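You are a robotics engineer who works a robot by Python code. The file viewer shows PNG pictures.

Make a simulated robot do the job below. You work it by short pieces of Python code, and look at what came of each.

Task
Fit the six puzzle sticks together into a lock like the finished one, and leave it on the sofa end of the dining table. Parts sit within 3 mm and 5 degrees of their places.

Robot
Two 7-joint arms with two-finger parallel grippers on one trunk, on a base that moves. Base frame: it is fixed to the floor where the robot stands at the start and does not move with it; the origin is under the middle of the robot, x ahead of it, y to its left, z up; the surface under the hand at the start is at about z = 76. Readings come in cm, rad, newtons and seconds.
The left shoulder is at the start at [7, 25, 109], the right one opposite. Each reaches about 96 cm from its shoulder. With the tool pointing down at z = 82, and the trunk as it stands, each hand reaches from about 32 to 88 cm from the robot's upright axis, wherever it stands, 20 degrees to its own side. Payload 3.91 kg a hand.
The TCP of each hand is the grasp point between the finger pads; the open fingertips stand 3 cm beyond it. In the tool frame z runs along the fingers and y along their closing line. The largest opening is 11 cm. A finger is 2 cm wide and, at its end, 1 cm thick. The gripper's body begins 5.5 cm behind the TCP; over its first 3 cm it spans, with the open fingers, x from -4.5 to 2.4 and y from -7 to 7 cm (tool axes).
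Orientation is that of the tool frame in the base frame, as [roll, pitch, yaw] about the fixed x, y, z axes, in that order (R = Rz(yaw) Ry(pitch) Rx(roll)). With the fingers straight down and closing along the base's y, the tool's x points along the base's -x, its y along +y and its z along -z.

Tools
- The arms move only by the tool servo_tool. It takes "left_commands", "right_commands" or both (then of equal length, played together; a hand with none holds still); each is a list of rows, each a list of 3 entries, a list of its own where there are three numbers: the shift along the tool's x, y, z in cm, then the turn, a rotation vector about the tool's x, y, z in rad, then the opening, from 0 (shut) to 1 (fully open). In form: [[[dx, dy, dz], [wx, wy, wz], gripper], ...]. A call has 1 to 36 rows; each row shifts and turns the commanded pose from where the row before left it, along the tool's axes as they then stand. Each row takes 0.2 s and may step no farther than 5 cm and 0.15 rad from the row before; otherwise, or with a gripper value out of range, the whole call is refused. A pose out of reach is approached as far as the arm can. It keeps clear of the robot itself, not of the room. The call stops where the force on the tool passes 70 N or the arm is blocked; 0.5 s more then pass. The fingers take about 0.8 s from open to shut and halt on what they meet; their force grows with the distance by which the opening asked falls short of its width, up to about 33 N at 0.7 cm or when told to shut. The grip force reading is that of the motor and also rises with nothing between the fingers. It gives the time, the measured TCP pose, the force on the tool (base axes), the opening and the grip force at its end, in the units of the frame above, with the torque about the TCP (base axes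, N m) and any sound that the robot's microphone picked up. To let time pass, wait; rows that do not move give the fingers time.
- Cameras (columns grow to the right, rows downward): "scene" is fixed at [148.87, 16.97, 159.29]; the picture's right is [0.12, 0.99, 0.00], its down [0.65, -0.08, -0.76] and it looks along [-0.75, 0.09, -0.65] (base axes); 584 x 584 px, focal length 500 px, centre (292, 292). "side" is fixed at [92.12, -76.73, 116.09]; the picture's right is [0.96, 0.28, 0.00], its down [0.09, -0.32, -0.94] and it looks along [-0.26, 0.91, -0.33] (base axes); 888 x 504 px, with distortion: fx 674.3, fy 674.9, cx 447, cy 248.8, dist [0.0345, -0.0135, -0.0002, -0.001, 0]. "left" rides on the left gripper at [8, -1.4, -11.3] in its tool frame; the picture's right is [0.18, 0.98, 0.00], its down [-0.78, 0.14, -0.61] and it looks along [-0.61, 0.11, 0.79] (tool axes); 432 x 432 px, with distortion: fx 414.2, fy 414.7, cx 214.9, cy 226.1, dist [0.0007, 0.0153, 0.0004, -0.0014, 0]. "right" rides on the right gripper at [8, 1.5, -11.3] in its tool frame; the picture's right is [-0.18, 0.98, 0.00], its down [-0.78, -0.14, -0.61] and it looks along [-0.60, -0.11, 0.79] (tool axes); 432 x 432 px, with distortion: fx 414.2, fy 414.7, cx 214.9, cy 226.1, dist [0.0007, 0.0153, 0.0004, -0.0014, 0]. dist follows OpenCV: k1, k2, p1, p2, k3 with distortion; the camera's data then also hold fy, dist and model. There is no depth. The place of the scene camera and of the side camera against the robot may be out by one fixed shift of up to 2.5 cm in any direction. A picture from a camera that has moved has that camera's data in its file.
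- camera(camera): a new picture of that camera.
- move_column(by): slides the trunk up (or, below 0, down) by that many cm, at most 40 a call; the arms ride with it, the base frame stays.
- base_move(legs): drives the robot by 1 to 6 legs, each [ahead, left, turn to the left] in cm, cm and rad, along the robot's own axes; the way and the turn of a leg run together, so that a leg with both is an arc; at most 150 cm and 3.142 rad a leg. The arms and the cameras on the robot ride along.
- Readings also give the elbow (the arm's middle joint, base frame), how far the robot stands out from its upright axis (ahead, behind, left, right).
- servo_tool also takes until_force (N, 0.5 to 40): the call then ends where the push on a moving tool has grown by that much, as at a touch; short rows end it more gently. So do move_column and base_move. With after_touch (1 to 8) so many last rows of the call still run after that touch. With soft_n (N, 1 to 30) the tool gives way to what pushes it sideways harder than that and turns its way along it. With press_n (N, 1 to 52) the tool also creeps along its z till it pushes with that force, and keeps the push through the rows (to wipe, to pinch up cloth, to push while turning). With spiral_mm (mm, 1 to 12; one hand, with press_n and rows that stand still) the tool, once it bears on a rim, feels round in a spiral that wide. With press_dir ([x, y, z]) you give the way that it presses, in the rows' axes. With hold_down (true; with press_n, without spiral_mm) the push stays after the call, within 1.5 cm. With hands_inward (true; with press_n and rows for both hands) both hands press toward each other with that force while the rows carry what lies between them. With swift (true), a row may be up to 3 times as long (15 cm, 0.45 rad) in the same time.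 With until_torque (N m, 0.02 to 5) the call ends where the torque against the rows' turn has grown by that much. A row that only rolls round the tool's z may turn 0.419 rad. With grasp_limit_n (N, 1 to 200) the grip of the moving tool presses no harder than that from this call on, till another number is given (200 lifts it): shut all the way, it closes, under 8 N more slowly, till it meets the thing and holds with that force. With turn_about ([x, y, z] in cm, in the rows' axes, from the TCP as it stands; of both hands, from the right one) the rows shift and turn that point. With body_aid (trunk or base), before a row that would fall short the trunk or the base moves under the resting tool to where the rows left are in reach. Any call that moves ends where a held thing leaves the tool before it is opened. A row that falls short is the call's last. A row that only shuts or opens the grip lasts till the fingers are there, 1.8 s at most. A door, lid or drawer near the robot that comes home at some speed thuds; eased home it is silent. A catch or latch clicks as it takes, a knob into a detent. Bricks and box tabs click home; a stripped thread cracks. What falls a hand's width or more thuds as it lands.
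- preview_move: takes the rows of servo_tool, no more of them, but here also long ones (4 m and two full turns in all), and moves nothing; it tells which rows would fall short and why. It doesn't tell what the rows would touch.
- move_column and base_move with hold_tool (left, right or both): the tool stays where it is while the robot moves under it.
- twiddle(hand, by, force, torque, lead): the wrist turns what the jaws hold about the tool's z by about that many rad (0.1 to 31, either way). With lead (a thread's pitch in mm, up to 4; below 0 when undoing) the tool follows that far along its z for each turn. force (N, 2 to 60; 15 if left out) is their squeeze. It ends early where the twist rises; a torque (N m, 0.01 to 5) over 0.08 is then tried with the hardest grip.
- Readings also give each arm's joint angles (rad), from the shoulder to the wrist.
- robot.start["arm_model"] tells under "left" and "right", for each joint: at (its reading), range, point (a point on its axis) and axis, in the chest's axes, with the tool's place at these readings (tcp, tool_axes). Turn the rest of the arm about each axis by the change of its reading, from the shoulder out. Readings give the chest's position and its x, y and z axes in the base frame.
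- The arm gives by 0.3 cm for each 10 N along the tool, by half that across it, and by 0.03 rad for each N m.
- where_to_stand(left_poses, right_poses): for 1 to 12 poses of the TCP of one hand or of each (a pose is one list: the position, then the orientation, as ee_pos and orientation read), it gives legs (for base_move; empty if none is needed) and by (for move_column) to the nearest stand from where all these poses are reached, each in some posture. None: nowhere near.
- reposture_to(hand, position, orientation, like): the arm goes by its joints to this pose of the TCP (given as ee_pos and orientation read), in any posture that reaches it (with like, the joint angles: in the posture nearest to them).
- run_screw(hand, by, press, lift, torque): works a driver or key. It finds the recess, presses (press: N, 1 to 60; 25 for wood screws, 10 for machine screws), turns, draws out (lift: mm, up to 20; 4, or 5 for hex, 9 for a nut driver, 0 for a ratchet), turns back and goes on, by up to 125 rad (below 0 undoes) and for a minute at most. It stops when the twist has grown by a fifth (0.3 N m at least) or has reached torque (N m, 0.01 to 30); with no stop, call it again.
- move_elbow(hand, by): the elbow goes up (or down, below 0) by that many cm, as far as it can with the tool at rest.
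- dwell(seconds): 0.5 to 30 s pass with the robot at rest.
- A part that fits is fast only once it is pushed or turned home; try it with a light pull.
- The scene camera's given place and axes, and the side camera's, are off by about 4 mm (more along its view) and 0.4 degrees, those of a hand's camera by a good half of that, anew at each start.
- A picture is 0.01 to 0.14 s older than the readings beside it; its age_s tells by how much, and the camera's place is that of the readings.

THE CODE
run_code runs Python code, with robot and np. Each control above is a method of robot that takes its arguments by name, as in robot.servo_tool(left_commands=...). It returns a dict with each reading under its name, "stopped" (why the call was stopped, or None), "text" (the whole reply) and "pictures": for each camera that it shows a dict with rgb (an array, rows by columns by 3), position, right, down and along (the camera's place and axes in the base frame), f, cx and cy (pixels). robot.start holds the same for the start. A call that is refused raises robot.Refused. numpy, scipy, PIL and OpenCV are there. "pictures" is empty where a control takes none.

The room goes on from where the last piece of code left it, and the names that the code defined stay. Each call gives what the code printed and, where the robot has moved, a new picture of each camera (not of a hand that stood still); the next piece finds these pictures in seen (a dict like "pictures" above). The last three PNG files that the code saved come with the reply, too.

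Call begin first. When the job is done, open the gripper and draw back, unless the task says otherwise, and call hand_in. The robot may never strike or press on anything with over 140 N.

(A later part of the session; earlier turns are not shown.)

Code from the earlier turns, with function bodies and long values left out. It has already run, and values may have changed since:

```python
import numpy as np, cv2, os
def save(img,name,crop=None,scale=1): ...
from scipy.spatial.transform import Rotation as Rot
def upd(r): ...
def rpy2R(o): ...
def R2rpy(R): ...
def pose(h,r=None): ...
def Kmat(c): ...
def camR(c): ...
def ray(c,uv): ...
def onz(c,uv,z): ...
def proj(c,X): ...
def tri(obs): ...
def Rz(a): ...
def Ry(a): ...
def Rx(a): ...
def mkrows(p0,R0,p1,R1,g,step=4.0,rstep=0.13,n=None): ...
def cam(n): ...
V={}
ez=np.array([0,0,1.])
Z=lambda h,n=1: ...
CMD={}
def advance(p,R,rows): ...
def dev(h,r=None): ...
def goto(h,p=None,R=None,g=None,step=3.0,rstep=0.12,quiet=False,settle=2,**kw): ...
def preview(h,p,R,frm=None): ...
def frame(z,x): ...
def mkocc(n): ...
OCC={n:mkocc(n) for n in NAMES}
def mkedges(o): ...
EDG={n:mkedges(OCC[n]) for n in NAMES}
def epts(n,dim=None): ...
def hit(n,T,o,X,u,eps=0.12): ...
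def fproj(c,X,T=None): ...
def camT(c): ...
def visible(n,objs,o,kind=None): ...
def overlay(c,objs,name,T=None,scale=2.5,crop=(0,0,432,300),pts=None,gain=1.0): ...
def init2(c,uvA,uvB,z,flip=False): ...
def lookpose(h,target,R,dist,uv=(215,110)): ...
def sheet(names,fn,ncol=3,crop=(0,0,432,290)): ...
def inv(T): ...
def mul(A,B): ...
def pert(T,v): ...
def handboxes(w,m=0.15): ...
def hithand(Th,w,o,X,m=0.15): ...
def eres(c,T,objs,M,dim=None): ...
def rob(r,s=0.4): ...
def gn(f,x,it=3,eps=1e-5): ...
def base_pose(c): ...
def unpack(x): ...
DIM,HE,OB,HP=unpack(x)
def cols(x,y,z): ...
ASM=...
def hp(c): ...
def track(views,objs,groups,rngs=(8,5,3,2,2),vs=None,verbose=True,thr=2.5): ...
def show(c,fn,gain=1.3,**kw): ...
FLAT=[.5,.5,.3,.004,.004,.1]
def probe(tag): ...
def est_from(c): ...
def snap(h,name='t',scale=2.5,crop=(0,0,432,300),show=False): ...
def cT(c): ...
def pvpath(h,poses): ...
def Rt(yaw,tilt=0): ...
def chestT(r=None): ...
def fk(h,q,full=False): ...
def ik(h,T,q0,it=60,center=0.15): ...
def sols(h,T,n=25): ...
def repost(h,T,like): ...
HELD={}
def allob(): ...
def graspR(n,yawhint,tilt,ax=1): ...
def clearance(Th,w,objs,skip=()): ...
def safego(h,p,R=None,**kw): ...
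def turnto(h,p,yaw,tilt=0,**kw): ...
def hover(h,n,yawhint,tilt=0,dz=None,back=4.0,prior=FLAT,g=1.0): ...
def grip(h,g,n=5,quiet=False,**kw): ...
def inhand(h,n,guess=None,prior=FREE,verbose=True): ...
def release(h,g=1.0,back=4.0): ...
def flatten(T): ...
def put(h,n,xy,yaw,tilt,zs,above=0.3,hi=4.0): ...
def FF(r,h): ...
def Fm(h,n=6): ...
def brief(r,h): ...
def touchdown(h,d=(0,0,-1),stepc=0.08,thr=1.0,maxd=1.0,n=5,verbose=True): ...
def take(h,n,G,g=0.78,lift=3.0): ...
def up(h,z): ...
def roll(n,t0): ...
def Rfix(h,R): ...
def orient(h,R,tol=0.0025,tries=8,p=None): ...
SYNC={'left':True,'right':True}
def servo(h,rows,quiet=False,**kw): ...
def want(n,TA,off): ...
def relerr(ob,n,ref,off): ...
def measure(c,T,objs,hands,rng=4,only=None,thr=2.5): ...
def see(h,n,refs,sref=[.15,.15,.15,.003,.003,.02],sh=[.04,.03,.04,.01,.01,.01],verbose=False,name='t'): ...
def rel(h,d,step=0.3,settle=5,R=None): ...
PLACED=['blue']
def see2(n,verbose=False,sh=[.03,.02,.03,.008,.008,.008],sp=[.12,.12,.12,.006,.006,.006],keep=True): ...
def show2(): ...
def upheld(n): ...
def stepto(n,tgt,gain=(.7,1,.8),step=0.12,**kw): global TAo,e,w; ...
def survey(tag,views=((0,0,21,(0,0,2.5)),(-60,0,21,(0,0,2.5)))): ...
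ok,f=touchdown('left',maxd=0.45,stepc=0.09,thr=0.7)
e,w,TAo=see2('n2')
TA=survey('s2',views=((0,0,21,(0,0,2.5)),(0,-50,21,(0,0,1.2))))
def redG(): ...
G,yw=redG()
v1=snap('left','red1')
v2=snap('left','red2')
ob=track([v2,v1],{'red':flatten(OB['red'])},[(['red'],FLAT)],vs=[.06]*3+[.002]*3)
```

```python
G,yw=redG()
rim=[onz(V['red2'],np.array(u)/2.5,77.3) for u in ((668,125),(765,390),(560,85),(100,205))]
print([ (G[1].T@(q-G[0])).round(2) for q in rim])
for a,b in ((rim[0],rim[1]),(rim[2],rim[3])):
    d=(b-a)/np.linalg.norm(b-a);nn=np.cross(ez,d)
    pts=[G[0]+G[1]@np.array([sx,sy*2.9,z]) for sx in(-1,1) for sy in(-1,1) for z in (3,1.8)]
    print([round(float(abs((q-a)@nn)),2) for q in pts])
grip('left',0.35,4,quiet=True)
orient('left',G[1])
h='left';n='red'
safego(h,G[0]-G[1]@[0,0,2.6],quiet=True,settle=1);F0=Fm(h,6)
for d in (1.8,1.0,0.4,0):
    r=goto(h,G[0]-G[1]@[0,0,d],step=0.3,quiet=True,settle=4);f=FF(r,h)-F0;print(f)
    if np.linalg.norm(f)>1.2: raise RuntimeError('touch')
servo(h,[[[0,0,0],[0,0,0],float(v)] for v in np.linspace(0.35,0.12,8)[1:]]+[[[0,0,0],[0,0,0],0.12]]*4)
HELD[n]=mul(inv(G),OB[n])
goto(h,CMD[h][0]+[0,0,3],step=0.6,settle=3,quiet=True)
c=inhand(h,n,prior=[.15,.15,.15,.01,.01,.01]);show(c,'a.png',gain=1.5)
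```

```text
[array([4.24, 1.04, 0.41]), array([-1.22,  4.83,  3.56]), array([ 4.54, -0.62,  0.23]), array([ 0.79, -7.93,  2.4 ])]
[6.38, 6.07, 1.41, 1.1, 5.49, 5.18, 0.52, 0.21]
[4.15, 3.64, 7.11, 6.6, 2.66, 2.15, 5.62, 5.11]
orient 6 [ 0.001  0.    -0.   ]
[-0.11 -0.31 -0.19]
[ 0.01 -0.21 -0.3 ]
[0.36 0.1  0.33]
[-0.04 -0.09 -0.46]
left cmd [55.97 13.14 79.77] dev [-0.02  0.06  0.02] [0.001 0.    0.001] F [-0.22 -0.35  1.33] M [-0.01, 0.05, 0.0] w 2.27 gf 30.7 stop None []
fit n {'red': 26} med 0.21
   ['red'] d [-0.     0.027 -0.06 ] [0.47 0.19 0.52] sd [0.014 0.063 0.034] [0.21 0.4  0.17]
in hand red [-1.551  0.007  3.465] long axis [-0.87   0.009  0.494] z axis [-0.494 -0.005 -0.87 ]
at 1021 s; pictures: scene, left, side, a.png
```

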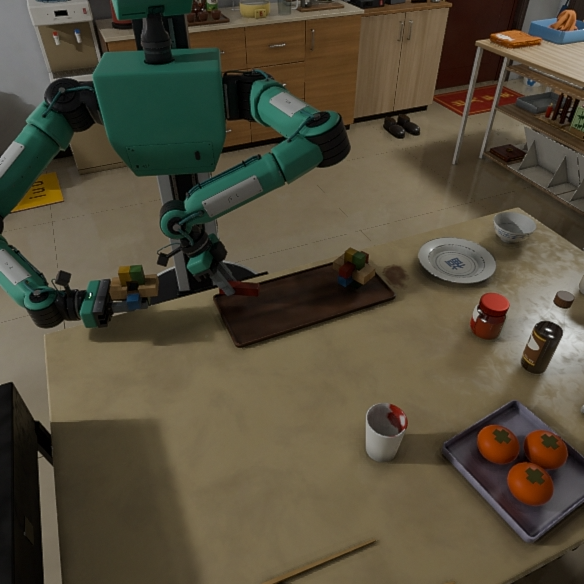

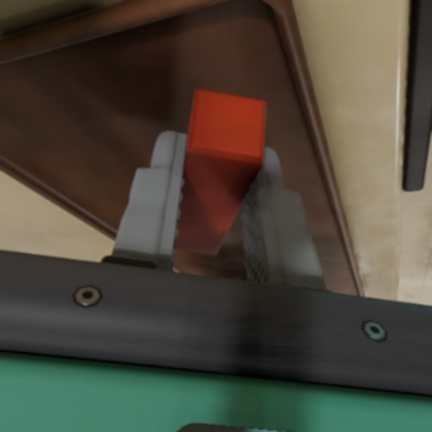

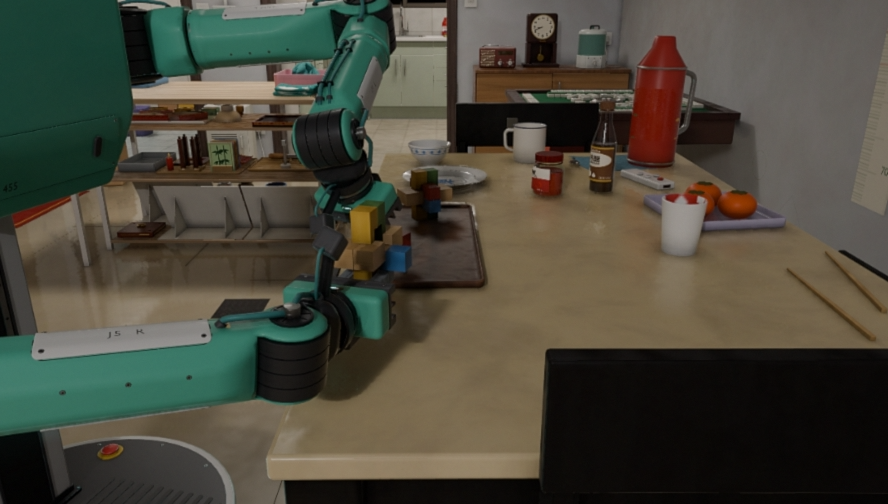

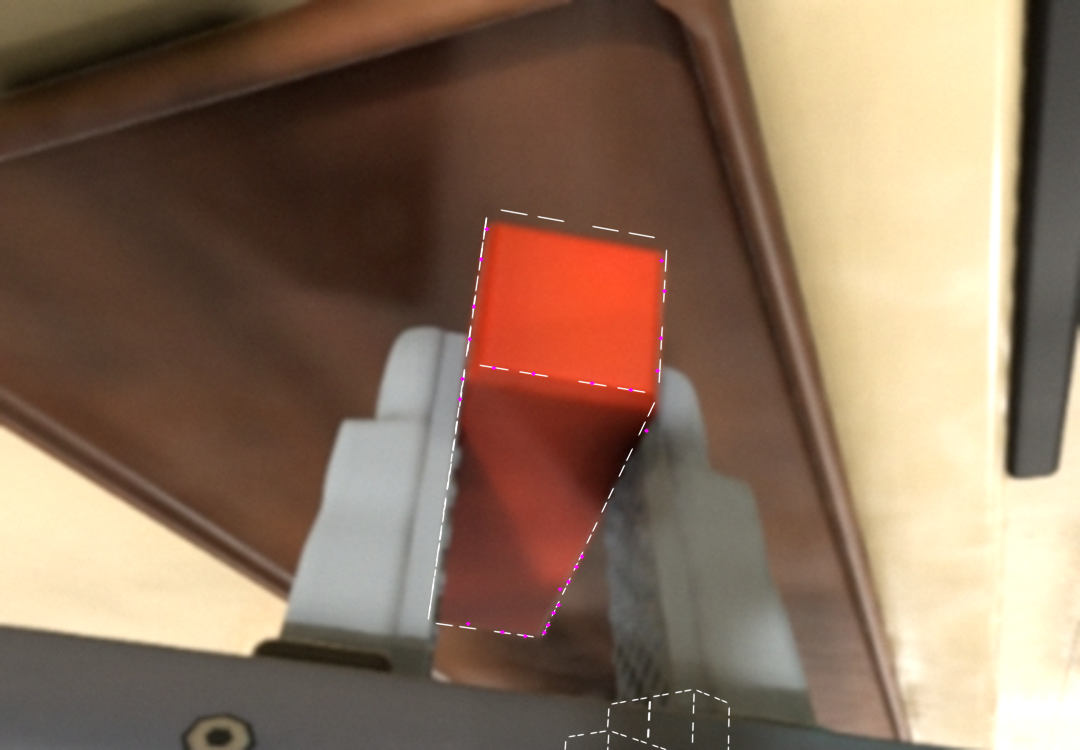

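```python
E=mkedges(OCC['red']);keepm=(E['d'][:,1]==1)&(np.abs(E['p'][:,1])<3.6);EDG_red_full=EDG['red'];EDG['red']={k:v[keepm] for k,v in E.items()}
s,cc=0.5,np.sqrt(3)/2
HELD['red']=(np.array([-1.8*cc,0,2.5+1.8*s+0.03]),cols([0,-1,0],[cc,0,-s],[-s,0,-cc])*[-1,1,1])
if np.linalg.det(HELD['red'][1])<0: HELD['red']=(HELD['red'][0],HELD['red'][1]*[-1,1,1])
print(HELD['red'],np.linalg.det(HELD['red'][1]))
D=want('red',TA,(0,8.2,0.5));Hd=mul(D,inv(HELD['red']));print(Hd[0],np.degrees(R2rpy(Hd[1])),np.degrees(R2rpy(Rt(0,-30))))
RW=Rot.from_rotvec([0,-0.002,0]).as_matrix()@Rt(0,-30)
print(pvpath('left',[([54,13,94],Rt(76,-30)),([50,8,96],RW),(Hd[0]+[-2,0,3],RW),(Hd[0],RW),(Hd[0]+[6,0,-0.5],RW)]))
safego('left',[54,14,94],quiet=True,settle=0);turnto('left',[50,9,96],0,-30,quiet=True)
safego('left',Hd[0]+[-2,0,3],RW,quiet=True,step=2);safego('left',Hd[0],RW,step=0.7,settle=4)
orient('left',RW,tol=0.0025);SYNC['left']=False
SH=[.06,.02,.06,.004,.006,.004]
e,w,TAo=see2('red',verbose=True,keep=False,sh=[.05,.02,.05,.004,.005,.004]);show2()
```

```text
(array([-1.559,  0.   ,  3.43 ]), array([[-0.   ,  0.866, -0.5  ],
       [ 1.   ,  0.   ,  0.   ],
       [-0.   , -0.5  , -0.866]])) 0.9999999999999999
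[51.636 -6.194 92.709] [179.347  29.917 179.7  ] [180.  30. 180.]
every row is in reach
left cmd [51.64 -6.19 92.71] dev [-0.02  0.11  0.  ] [-0.002  0.005 -0.001] F [ 0.31 -0.29 -0.49] M [0.02, 0.05, 0.0] w 2.27 gf 30.7 stop None []
orient 1 [ 0.    -0.    -0.002]
fit n {'n1': 36, 'blue': 29, 'green': 7, 'n2': 42, 'red': 15, 'yellow': 7} med 0.13
   ['red'] d [ 0.     0.004 -0.001] [ 0.08 -0.06 -0.  ] sd [0.05  0.01  0.023] [0.21 0.25 0.15]
   ['green', 'yellow'] d [0.001 0.    0.   ] [ 0.   -0.03 -0.03] sd [0.019 0.019 0.03 ] [0.22 0.22 0.2 ]
   ['blue'] d [ 0.001 -0.007  0.008] [-0.01 -0.07 -0.12] sd [0.02  0.023 0.019] [0.28 0.21 0.39]
   ['n1'] d [-0.005 -0.015 -0.006] [-0.18  0.21  0.11] sd [0.021 0.022 0.017] [0.18 0.26 0.19]
   ['n2'] d [ 0.001  0.026 -0.001] [ 0.06  0.29 -0.01] sd [0.02  0.024 0.02 ] [0.18 0.31 0.18]
rel red [0.058 8.181 0.394] [-0.26  0.36 -0.21] | blue [-0.018 -0.046 -0.039] [-0.3  0.6  0. ] | n1 [-0.074 -0.052 -0.094] [-0.   0.5  0.1] | n2 [ 0.046 -0.024 -0.104] [-0.2  0.4 -0.2]
at 1031 s; pictures: scene, left, side, a.png, b.png
```

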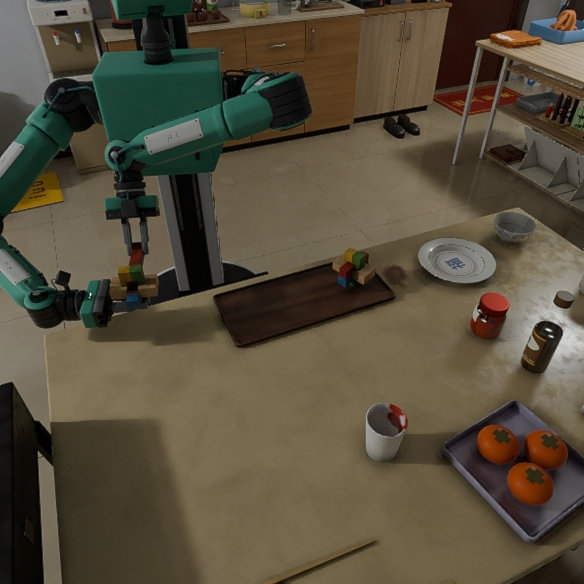

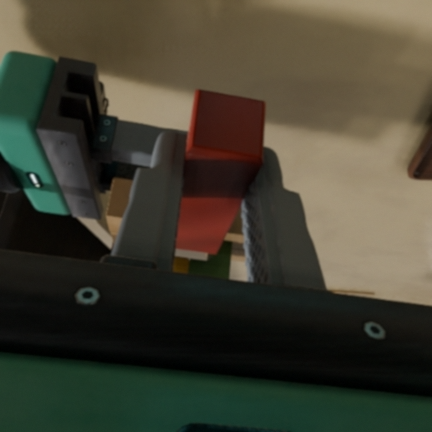

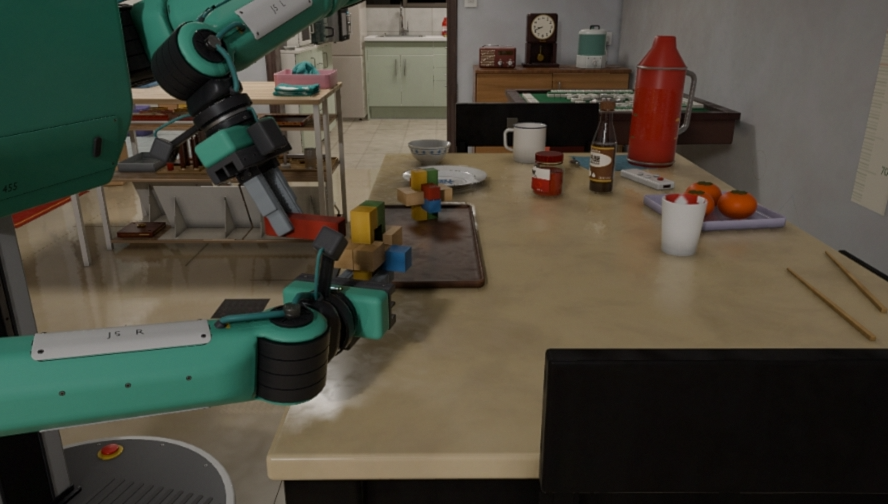

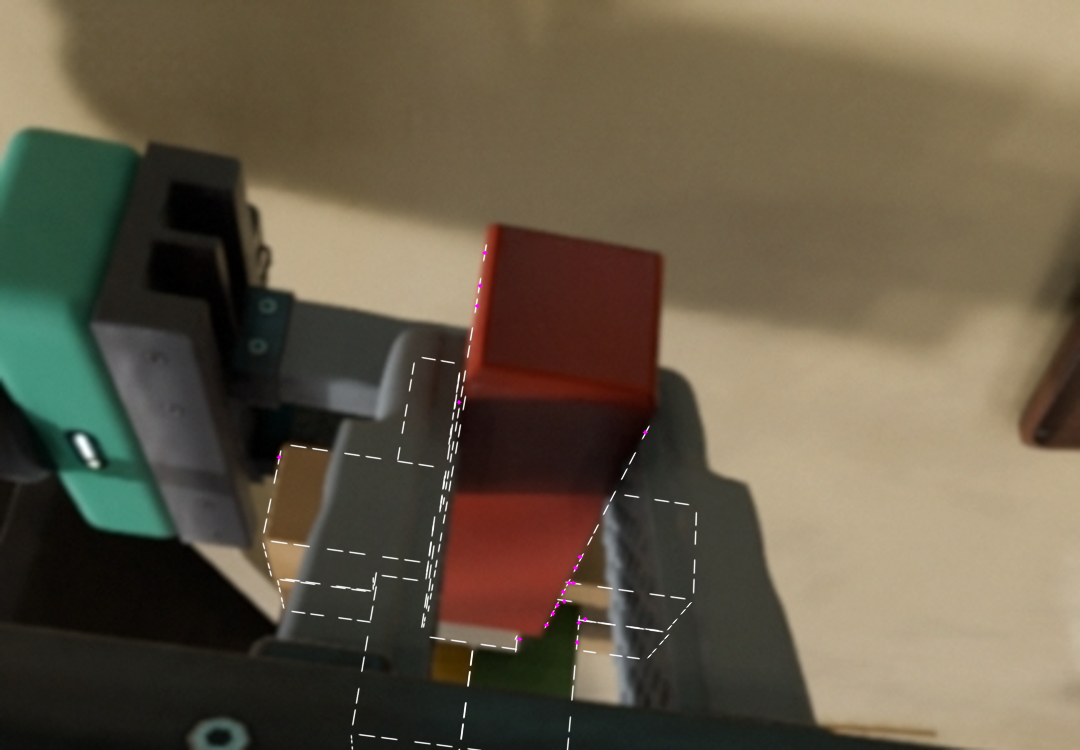

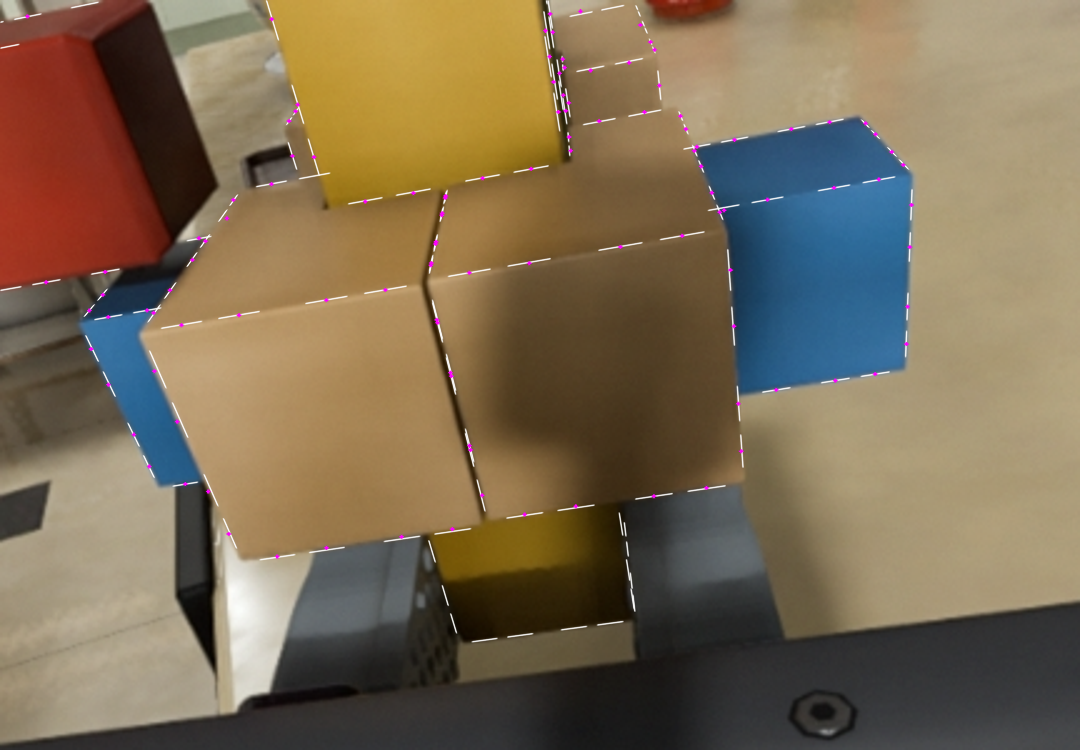

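```python
F0=Fm('left',10);kw=dict(keep=False,sh=[.05,.02,.05,.004,.005,.004])
for y in (7.6,7.3,6.8,6.3,5.75,5.2):
    f=stepto('red',(0,y,0.0),gain=(.6,1,.7),step=0.1,**kw)
    if np.linalg.norm(f)>2: break
show2()
```

```text
F [0.1 0.4 0. ]  rel red [0.084 7.626 0.163] [-0.31  0.43 -0.21] | blue [-0.016 -0.051 -0.05 ] [-0.4  0.6 -0. ] | n1 [-0.073 -0.058 -0.095] [-0.1  0.5  0. ] | n2 [ 0.045 -0.028 -0.11 ] [-0.3  0.4 -0.3]
F [0.  0.1 0.2]  rel red [0.112 7.28  0.059] [-0.27  0.5  -0.29] | blue [-0.012 -0.045 -0.041] [-0.2  0.6 -0. ] | n1 [-0.07  -0.052 -0.086] [0.1 0.5 0. ] | n2 [ 0.048 -0.028 -0.105] [-0.2  0.4 -0.3]
F [ 0.1 -0.   0.1]  rel red [ 0.018  6.809 -0.015] [-0.34  0.49 -0.17] | blue [-0.016 -0.053 -0.04 ] [-0.2  0.5 -0. ] | n1 [-0.073 -0.054 -0.09 ] [0.2 0.4 0.1] | n2 [ 0.044 -0.036 -0.106] [-0.2  0.3 -0.3]
F [-0.2 -0.4  0.1]  rel red [ 0.026  6.334 -0.035] [-0.34  0.52 -0.12] | blue [-0.013 -0.056 -0.037] [-0.3  0.5 -0.1] | n1 [-0.058 -0.058 -0.092] [ 0.2  0.5 -0.1] | n2 [ 0.05  -0.036 -0.103] [-0.2  0.4 -0.3]
F [0.6 0.4 0.8]  rel red [ 0.046  5.724 -0.003] [-0.17  0.35  0.07] | blue [-0.005 -0.042 -0.013] [-0.1  0.5 -0.1] | n1 [-0.059 -0.044 -0.067] [0.2 0.4 0.2] | n2 [ 0.062 -0.032 -0.087] [ 0.   0.3 -0.4]
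F [ 1.2  0.4 -0.5]  rel red [0.027 5.138 0.023] [-0.07  0.47  0.07] | blue [-0.008 -0.046 -0.052] [-0.1  0.5 -0.1] | n1 [-0.06  -0.046 -0.111] [0.1 0.5 0.2] | n2 [ 0.062 -0.03  -0.127] [-0.   0.3 -0.3]
at 1047 s; pictures: scene, right, left, side, a.png, b.png
```

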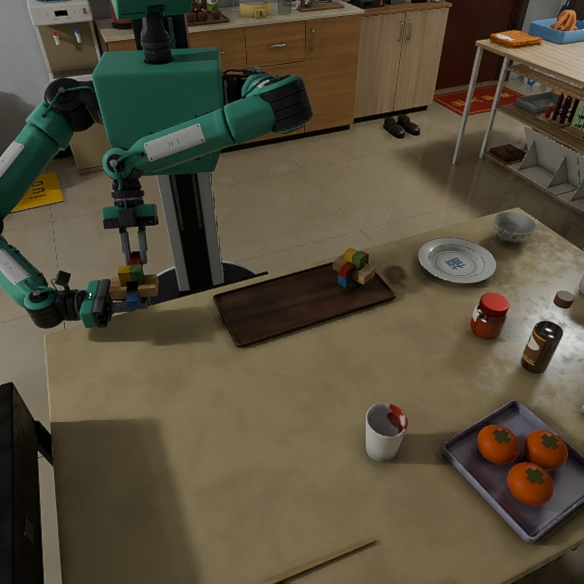

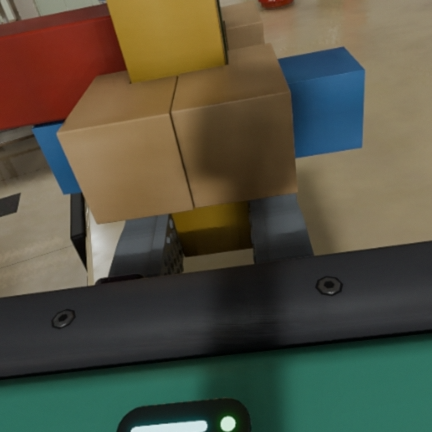

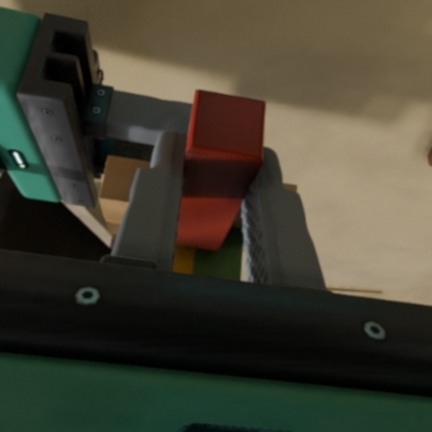

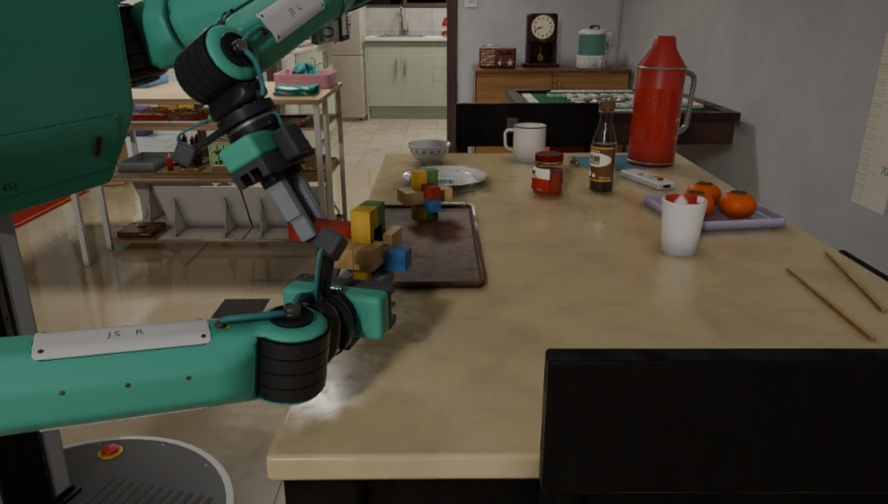

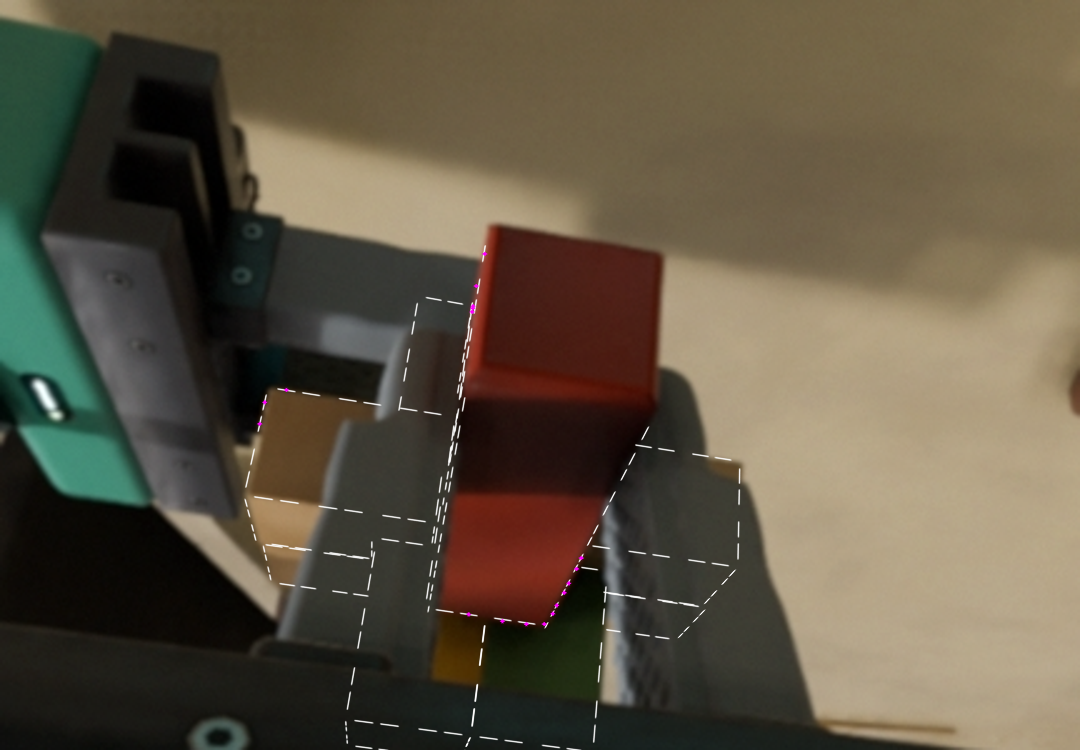

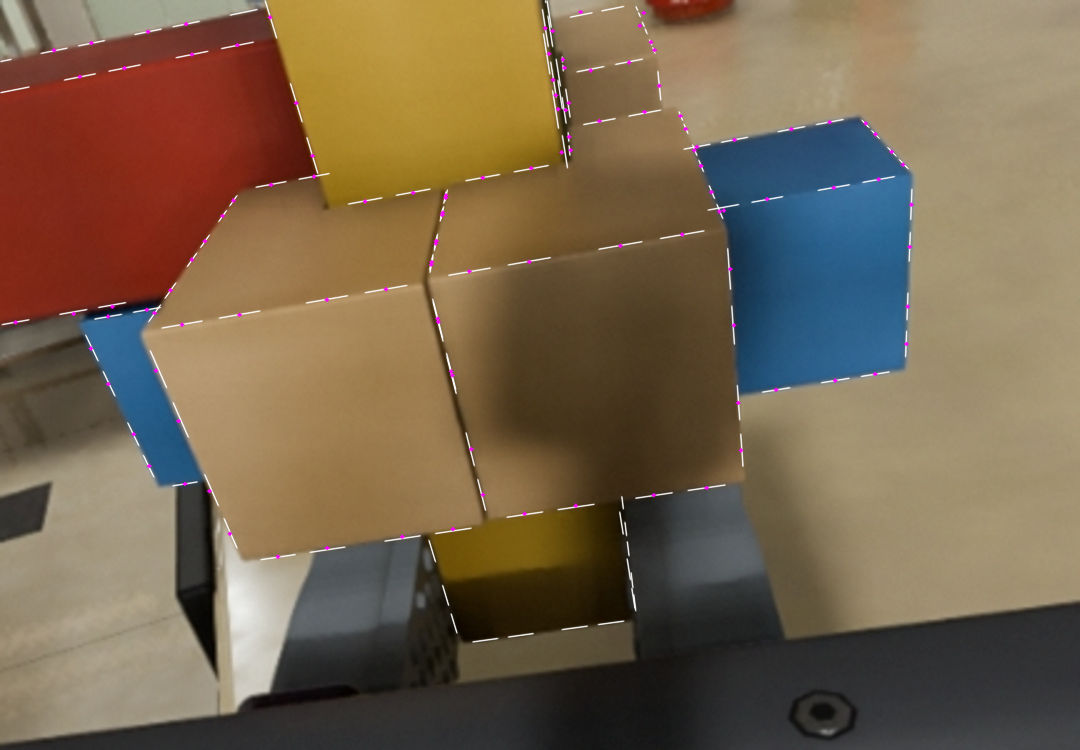

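```python
for y in (4.5,3.9,3.4,2.85,2.3):
    tg=np.array([e[0]+0.04*f[0]*(abs(f[0])>0.4),y,e[2]+0.04*f[2]*(abs(f[2])>0.4)])
    f=stepto('red',tg,gain=(1,1,1),step=0.1,**kw)
    if np.linalg.norm(f)>3.5: break
show2()
```

```text
F [-0.1 -0.2  0.1]  rel red [-0.01   4.51   0.012] [-0.24  0.48 -0.  ] | blue [-0.023 -0.047 -0.037] [-0.1  0.5  0. ] | n1 [-0.087 -0.05  -0.092] [0.1 0.5 0.3] | n2 [ 0.054 -0.031 -0.111] [-0.   0.4 -0.2]
F [ 0.   0.3 -1.2]  rel red [0.009 3.819 0.011] [-0.14  0.45  0.18] | blue [-0.014 -0.065 -0.054] [-0.4  0.7 -0. ] | n1 [-0.063 -0.062 -0.115] [-0.1  0.7  0.2] | n2 [ 0.056 -0.043 -0.116] [-0.2  0.5 -0.3]
F [ 0.3  0.  -0.1]  rel red [-0.03   3.529  0.027] [-0.13  0.72  0.12] | blue [-0.019 -0.054 -0.036] [-0.2  0.5 -0.1] | n1 [-0.049 -0.06  -0.093] [ 0.3  0.4 -0.1] | n2 [ 0.052 -0.035 -0.104] [-0.1  0.3 -0.3]
F [-0.2  0.2 -0. ]  rel red [ 0.025  2.787 -0.   ] [-0.27  0.61 -0.16] | blue [-0.015 -0.067 -0.054] [-0.3  0.7 -0.1] | n1 [-0.049 -0.079 -0.101] [-0.1  0.5 -0.1] | n2 [ 0.056 -0.041 -0.11 ] [-0.3  0.4 -0.3]
F [-0.1 -0.2  0.1]  rel red [ 0.042  2.244 -0.004] [-0.09  0.55 -0.43] | blue [-0.017 -0.059 -0.034] [-0.3  0.7 -0.1] | n1 [-0.041 -0.089 -0.061] [-0.1  0.4 -0.2] | n2 [ 0.057 -0.039 -0.09 ] [-0.2  0.4 -0.3]
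at 1059 s; pictures: scene, right, left, side, a.png, b.png
```

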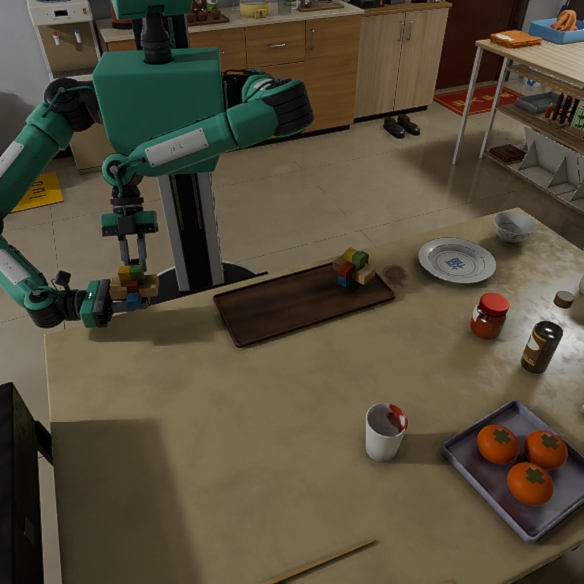

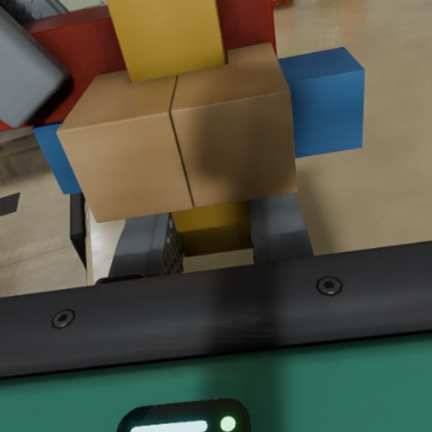

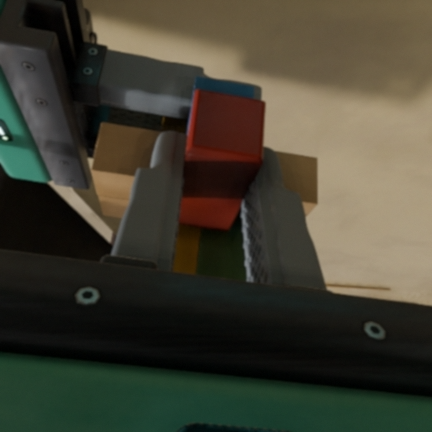

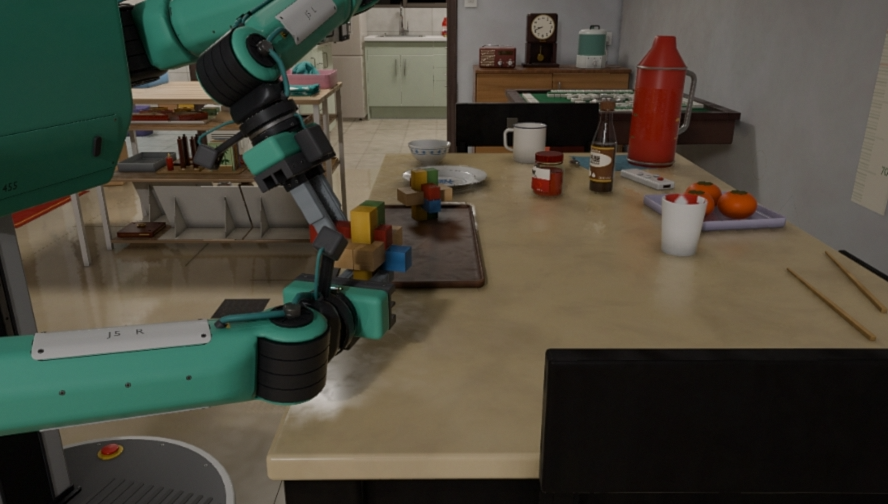

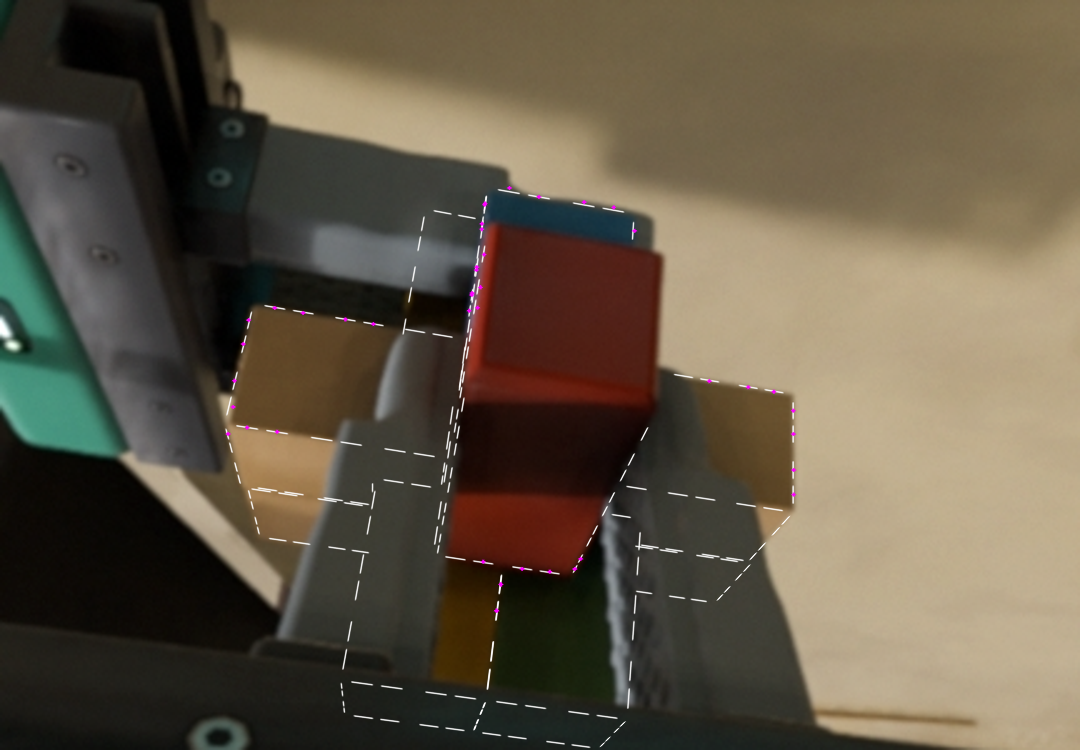

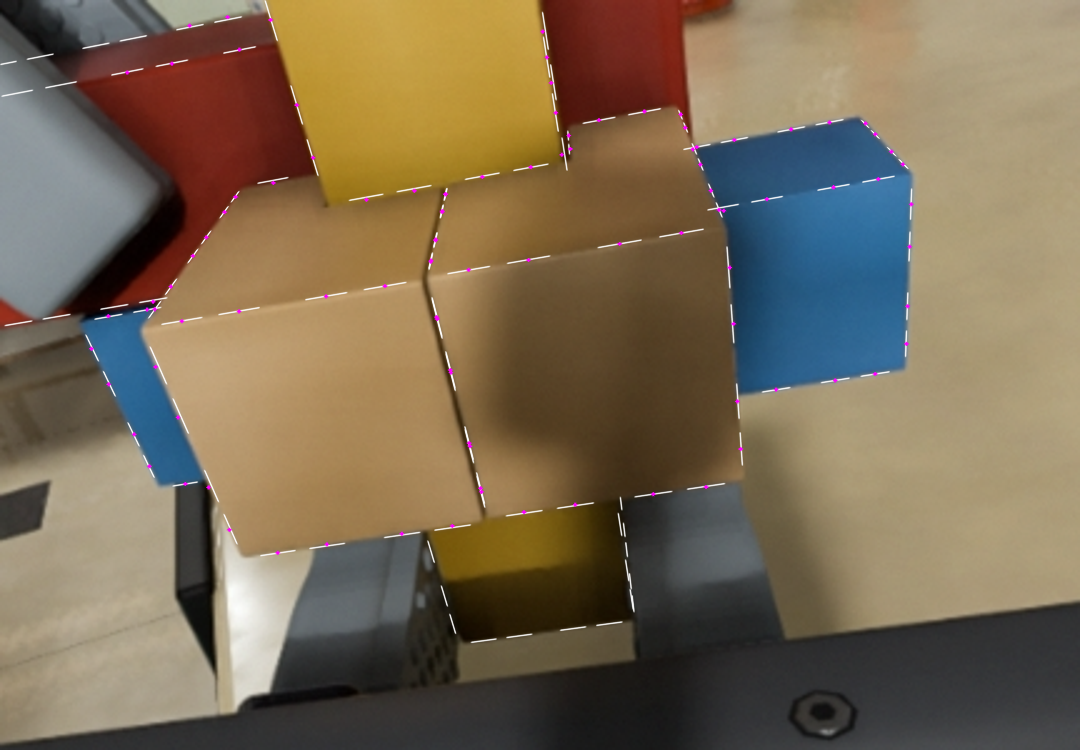

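```python
print(e)
release('left',g=0.3,back=0)
back=2.25
r=rel('left',TAo[1]@np.array([0,back,0.05]),step=0.3);brief(r,'left')
r=servo('left',[[[0,0,0],[0,0,0],float(v)] for v in np.linspace(0.3,0.16,6)[1:]]+[[[0,0,0],[0,0,0],0.16]]*5)
HELD['red']=(HELD['red'][0]-HELD['red'][1]@np.array([0,back,0.05]),HELD['red'][1])
f=TAo[1].T@(FF(r,'left')-F0);e,w,TAo=see2('red',**kw)
for y in (1.7,1.1,0.55,0.1):
    tg=np.array([e[0]+0.04*f[0]*(abs(f[0])>0.4),y,e[2]+0.04*f[2]*(abs(f[2])>0.4)])
    f=stepto('red',tg,gain=(1,1,1),step=0.1,**kw)
    if np.linalg.norm(f)>3.5: break
show2()
```

```text
[ 0.042  2.244 -0.004]
left cmd [55.22 -6.33 92.29] dev [-0.01  0.25  0.14] [ 0.001  0.008 -0.003] F [-0.13  0.17  0.11] M [0.02, -0.02, -0.01] w 3.34 gf 0.0 stop None []
left cmd [55.22 -6.33 92.29] dev [0.02 0.23 0.14] [-0.003  0.007  0.001] F [-0.2   0.36  0.21] M [0.05, -0.02, 0.04] w 2.29 gf 20.3 stop None []
rel red [-0.069  2.367  0.   ] [-0.43  0.75 -0.01] | blue [-0.026 -0.044 -0.012] [-0.1  0.5 -0.1] | n1 [-0.069 -0.058 -0.057] [0.1 0.5 0. ] | n2 [ 0.037 -0.03  -0.074] [-0.1  0.2 -0.4]
F [0.6 0.3 0.9]  rel red [-0.047  1.719  0.002] [-0.23  0.67 -0.03] | blue [-0.006 -0.032 -0.023] [ 0.   0.4 -0.2] | n1 [-0.048 -0.05  -0.065] [ 0.3  0.4 -0. ] | n2 [ 0.052 -0.025 -0.086] [ 0.1  0.1 -0.4]
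F [-0.1  0.2 -0.6]  rel red [0.007 1.019 0.003] [-0.15  0.63 -0.11] | blue [-0.041 -0.048 -0.039] [-0.1  0.4  0. ] | n1 [-0.064 -0.069 -0.081] [ 0.1  0.3 -0.1] | n2 [ 0.026 -0.035 -0.105] [-0.1  0.2 -0.4]
F [ 0.2 -0.1  0.6]  rel red [0.032 0.453 0.037] [-0.28  0.63  0.09] | blue [-0.031 -0.043 -0.011] [-0.   0.6  0.1] | n1 [-0.052 -0.069 -0.042] [ 0.1  0.3 -0.1] | n2 [ 0.038 -0.031 -0.072] [-0.1  0.3 -0.4]
F [-0.3 -0.1  0.6]  rel red [0.025 0.076 0.005] [ 0.15  0.74 -0.27] | blue [-0.022 -0.034  0.01 ] [-0.1  0.4  0.1] | n1 [-0.042 -0.063 -0.034] [-0.1  0.3 -0.2] | n2 [ 0.047 -0.024 -0.056] [-0.1  0.2 -0.1]
at 1075 s; pictures: scene, side, a.png, b.png
```

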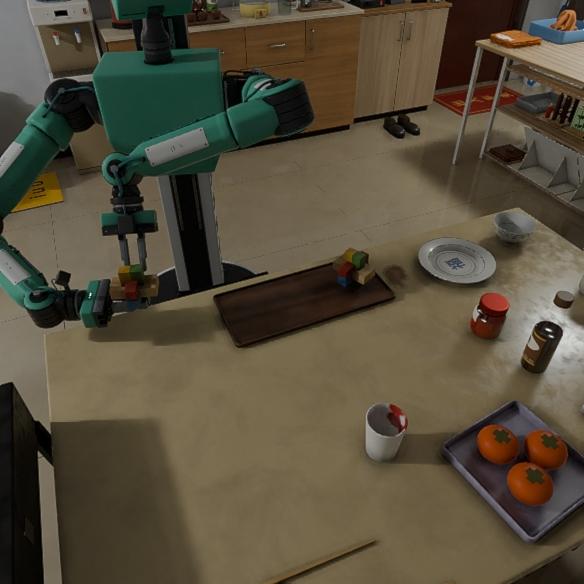

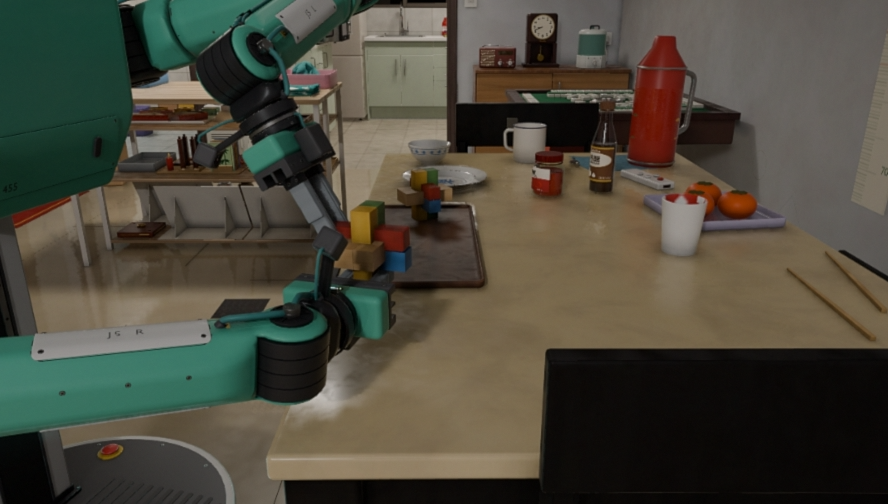

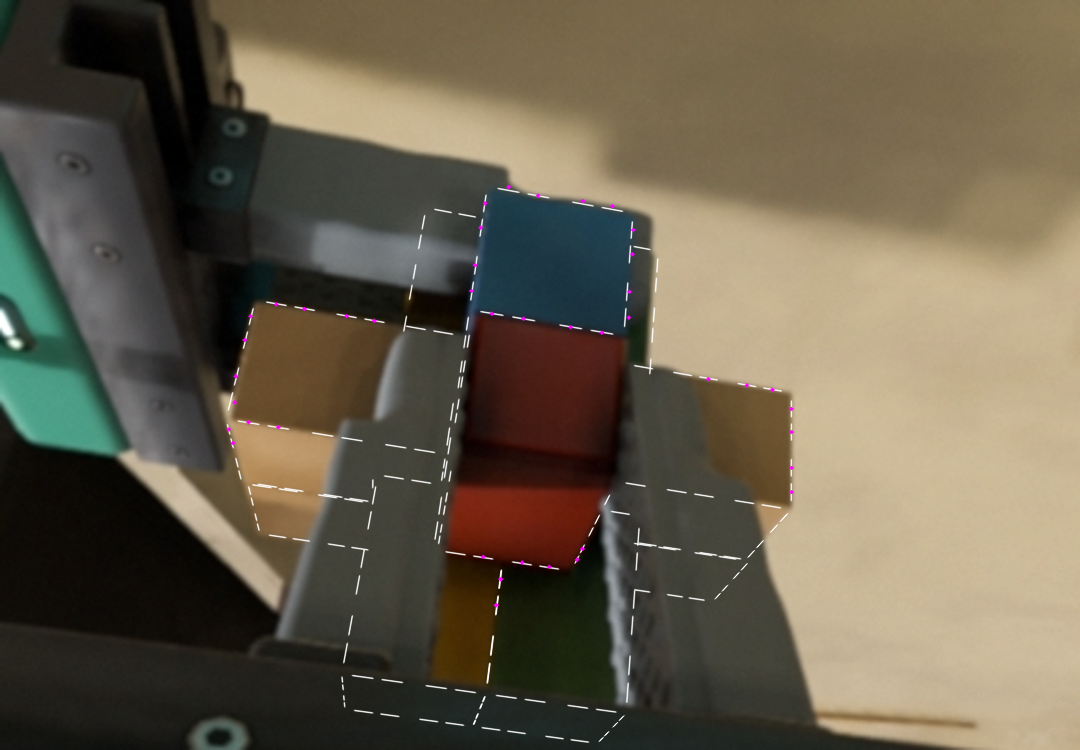

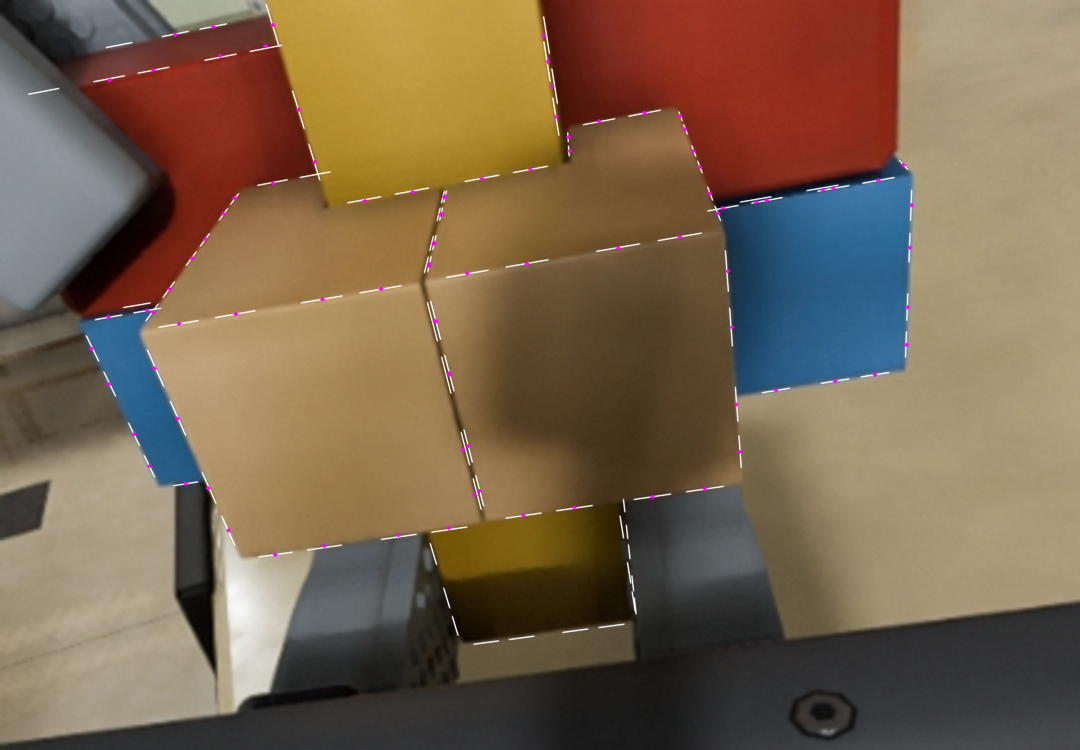

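```python
OB['red']=mul(TAo,(ASM['red'][0]+[0,0.13,0],ASM['red'][1]))
release('left',g=0.4,back=4);HELD.pop('red');PLACED.append('red');SYNC['left']=True
safego('left',CMD['left'][0]+[-1,0,4],g=1.0,quiet=True)
EDG['red']=EDG_red_full
# move the end edges of the key onto its bevel
E={k:v.copy() for k,v in EDG['red'].items()};m=(E['d'][:,1]==0)|(np.abs(E['p'][:,1])>3.6);keepm=~((E['d'][:,1]==1)&(np.abs(E['p'][:,1])>3.6))
for i in np.where(E['d'][:,1]==0)[0]:
    E['p'][i,1]-=np.sign(E['p'][i,1])*0.08
    for a in (0,2):
        if abs(E['p'][i,a])==1: E['p'][i,a]*=0.96
EDG['red']={k:v[keepm] for k,v in E.items()}
TA=survey('s3',views=((0,0,21,(0,0,2.5)),(-90,0,21,(0,0,2.5))))
```

```text
blue [-0.041 -0.044 -0.042] [-0.02  0.2  -0.05]
n1 [-0.038 -0.045 -0.105] [ 0.24  0.63 -0.04]
n2 [-0.001 -0.018 -0.108] [ 0.14  0.45 -0.27]
red [-0.002  0.16   0.014] [-0.73 -0.94  0.19]
[62.839 -6.228 88.896] [-0.028 -0.644 89.86 ]
at 1085 s; pictures: scene, right, left, side, a.png, b.png, c.png
```

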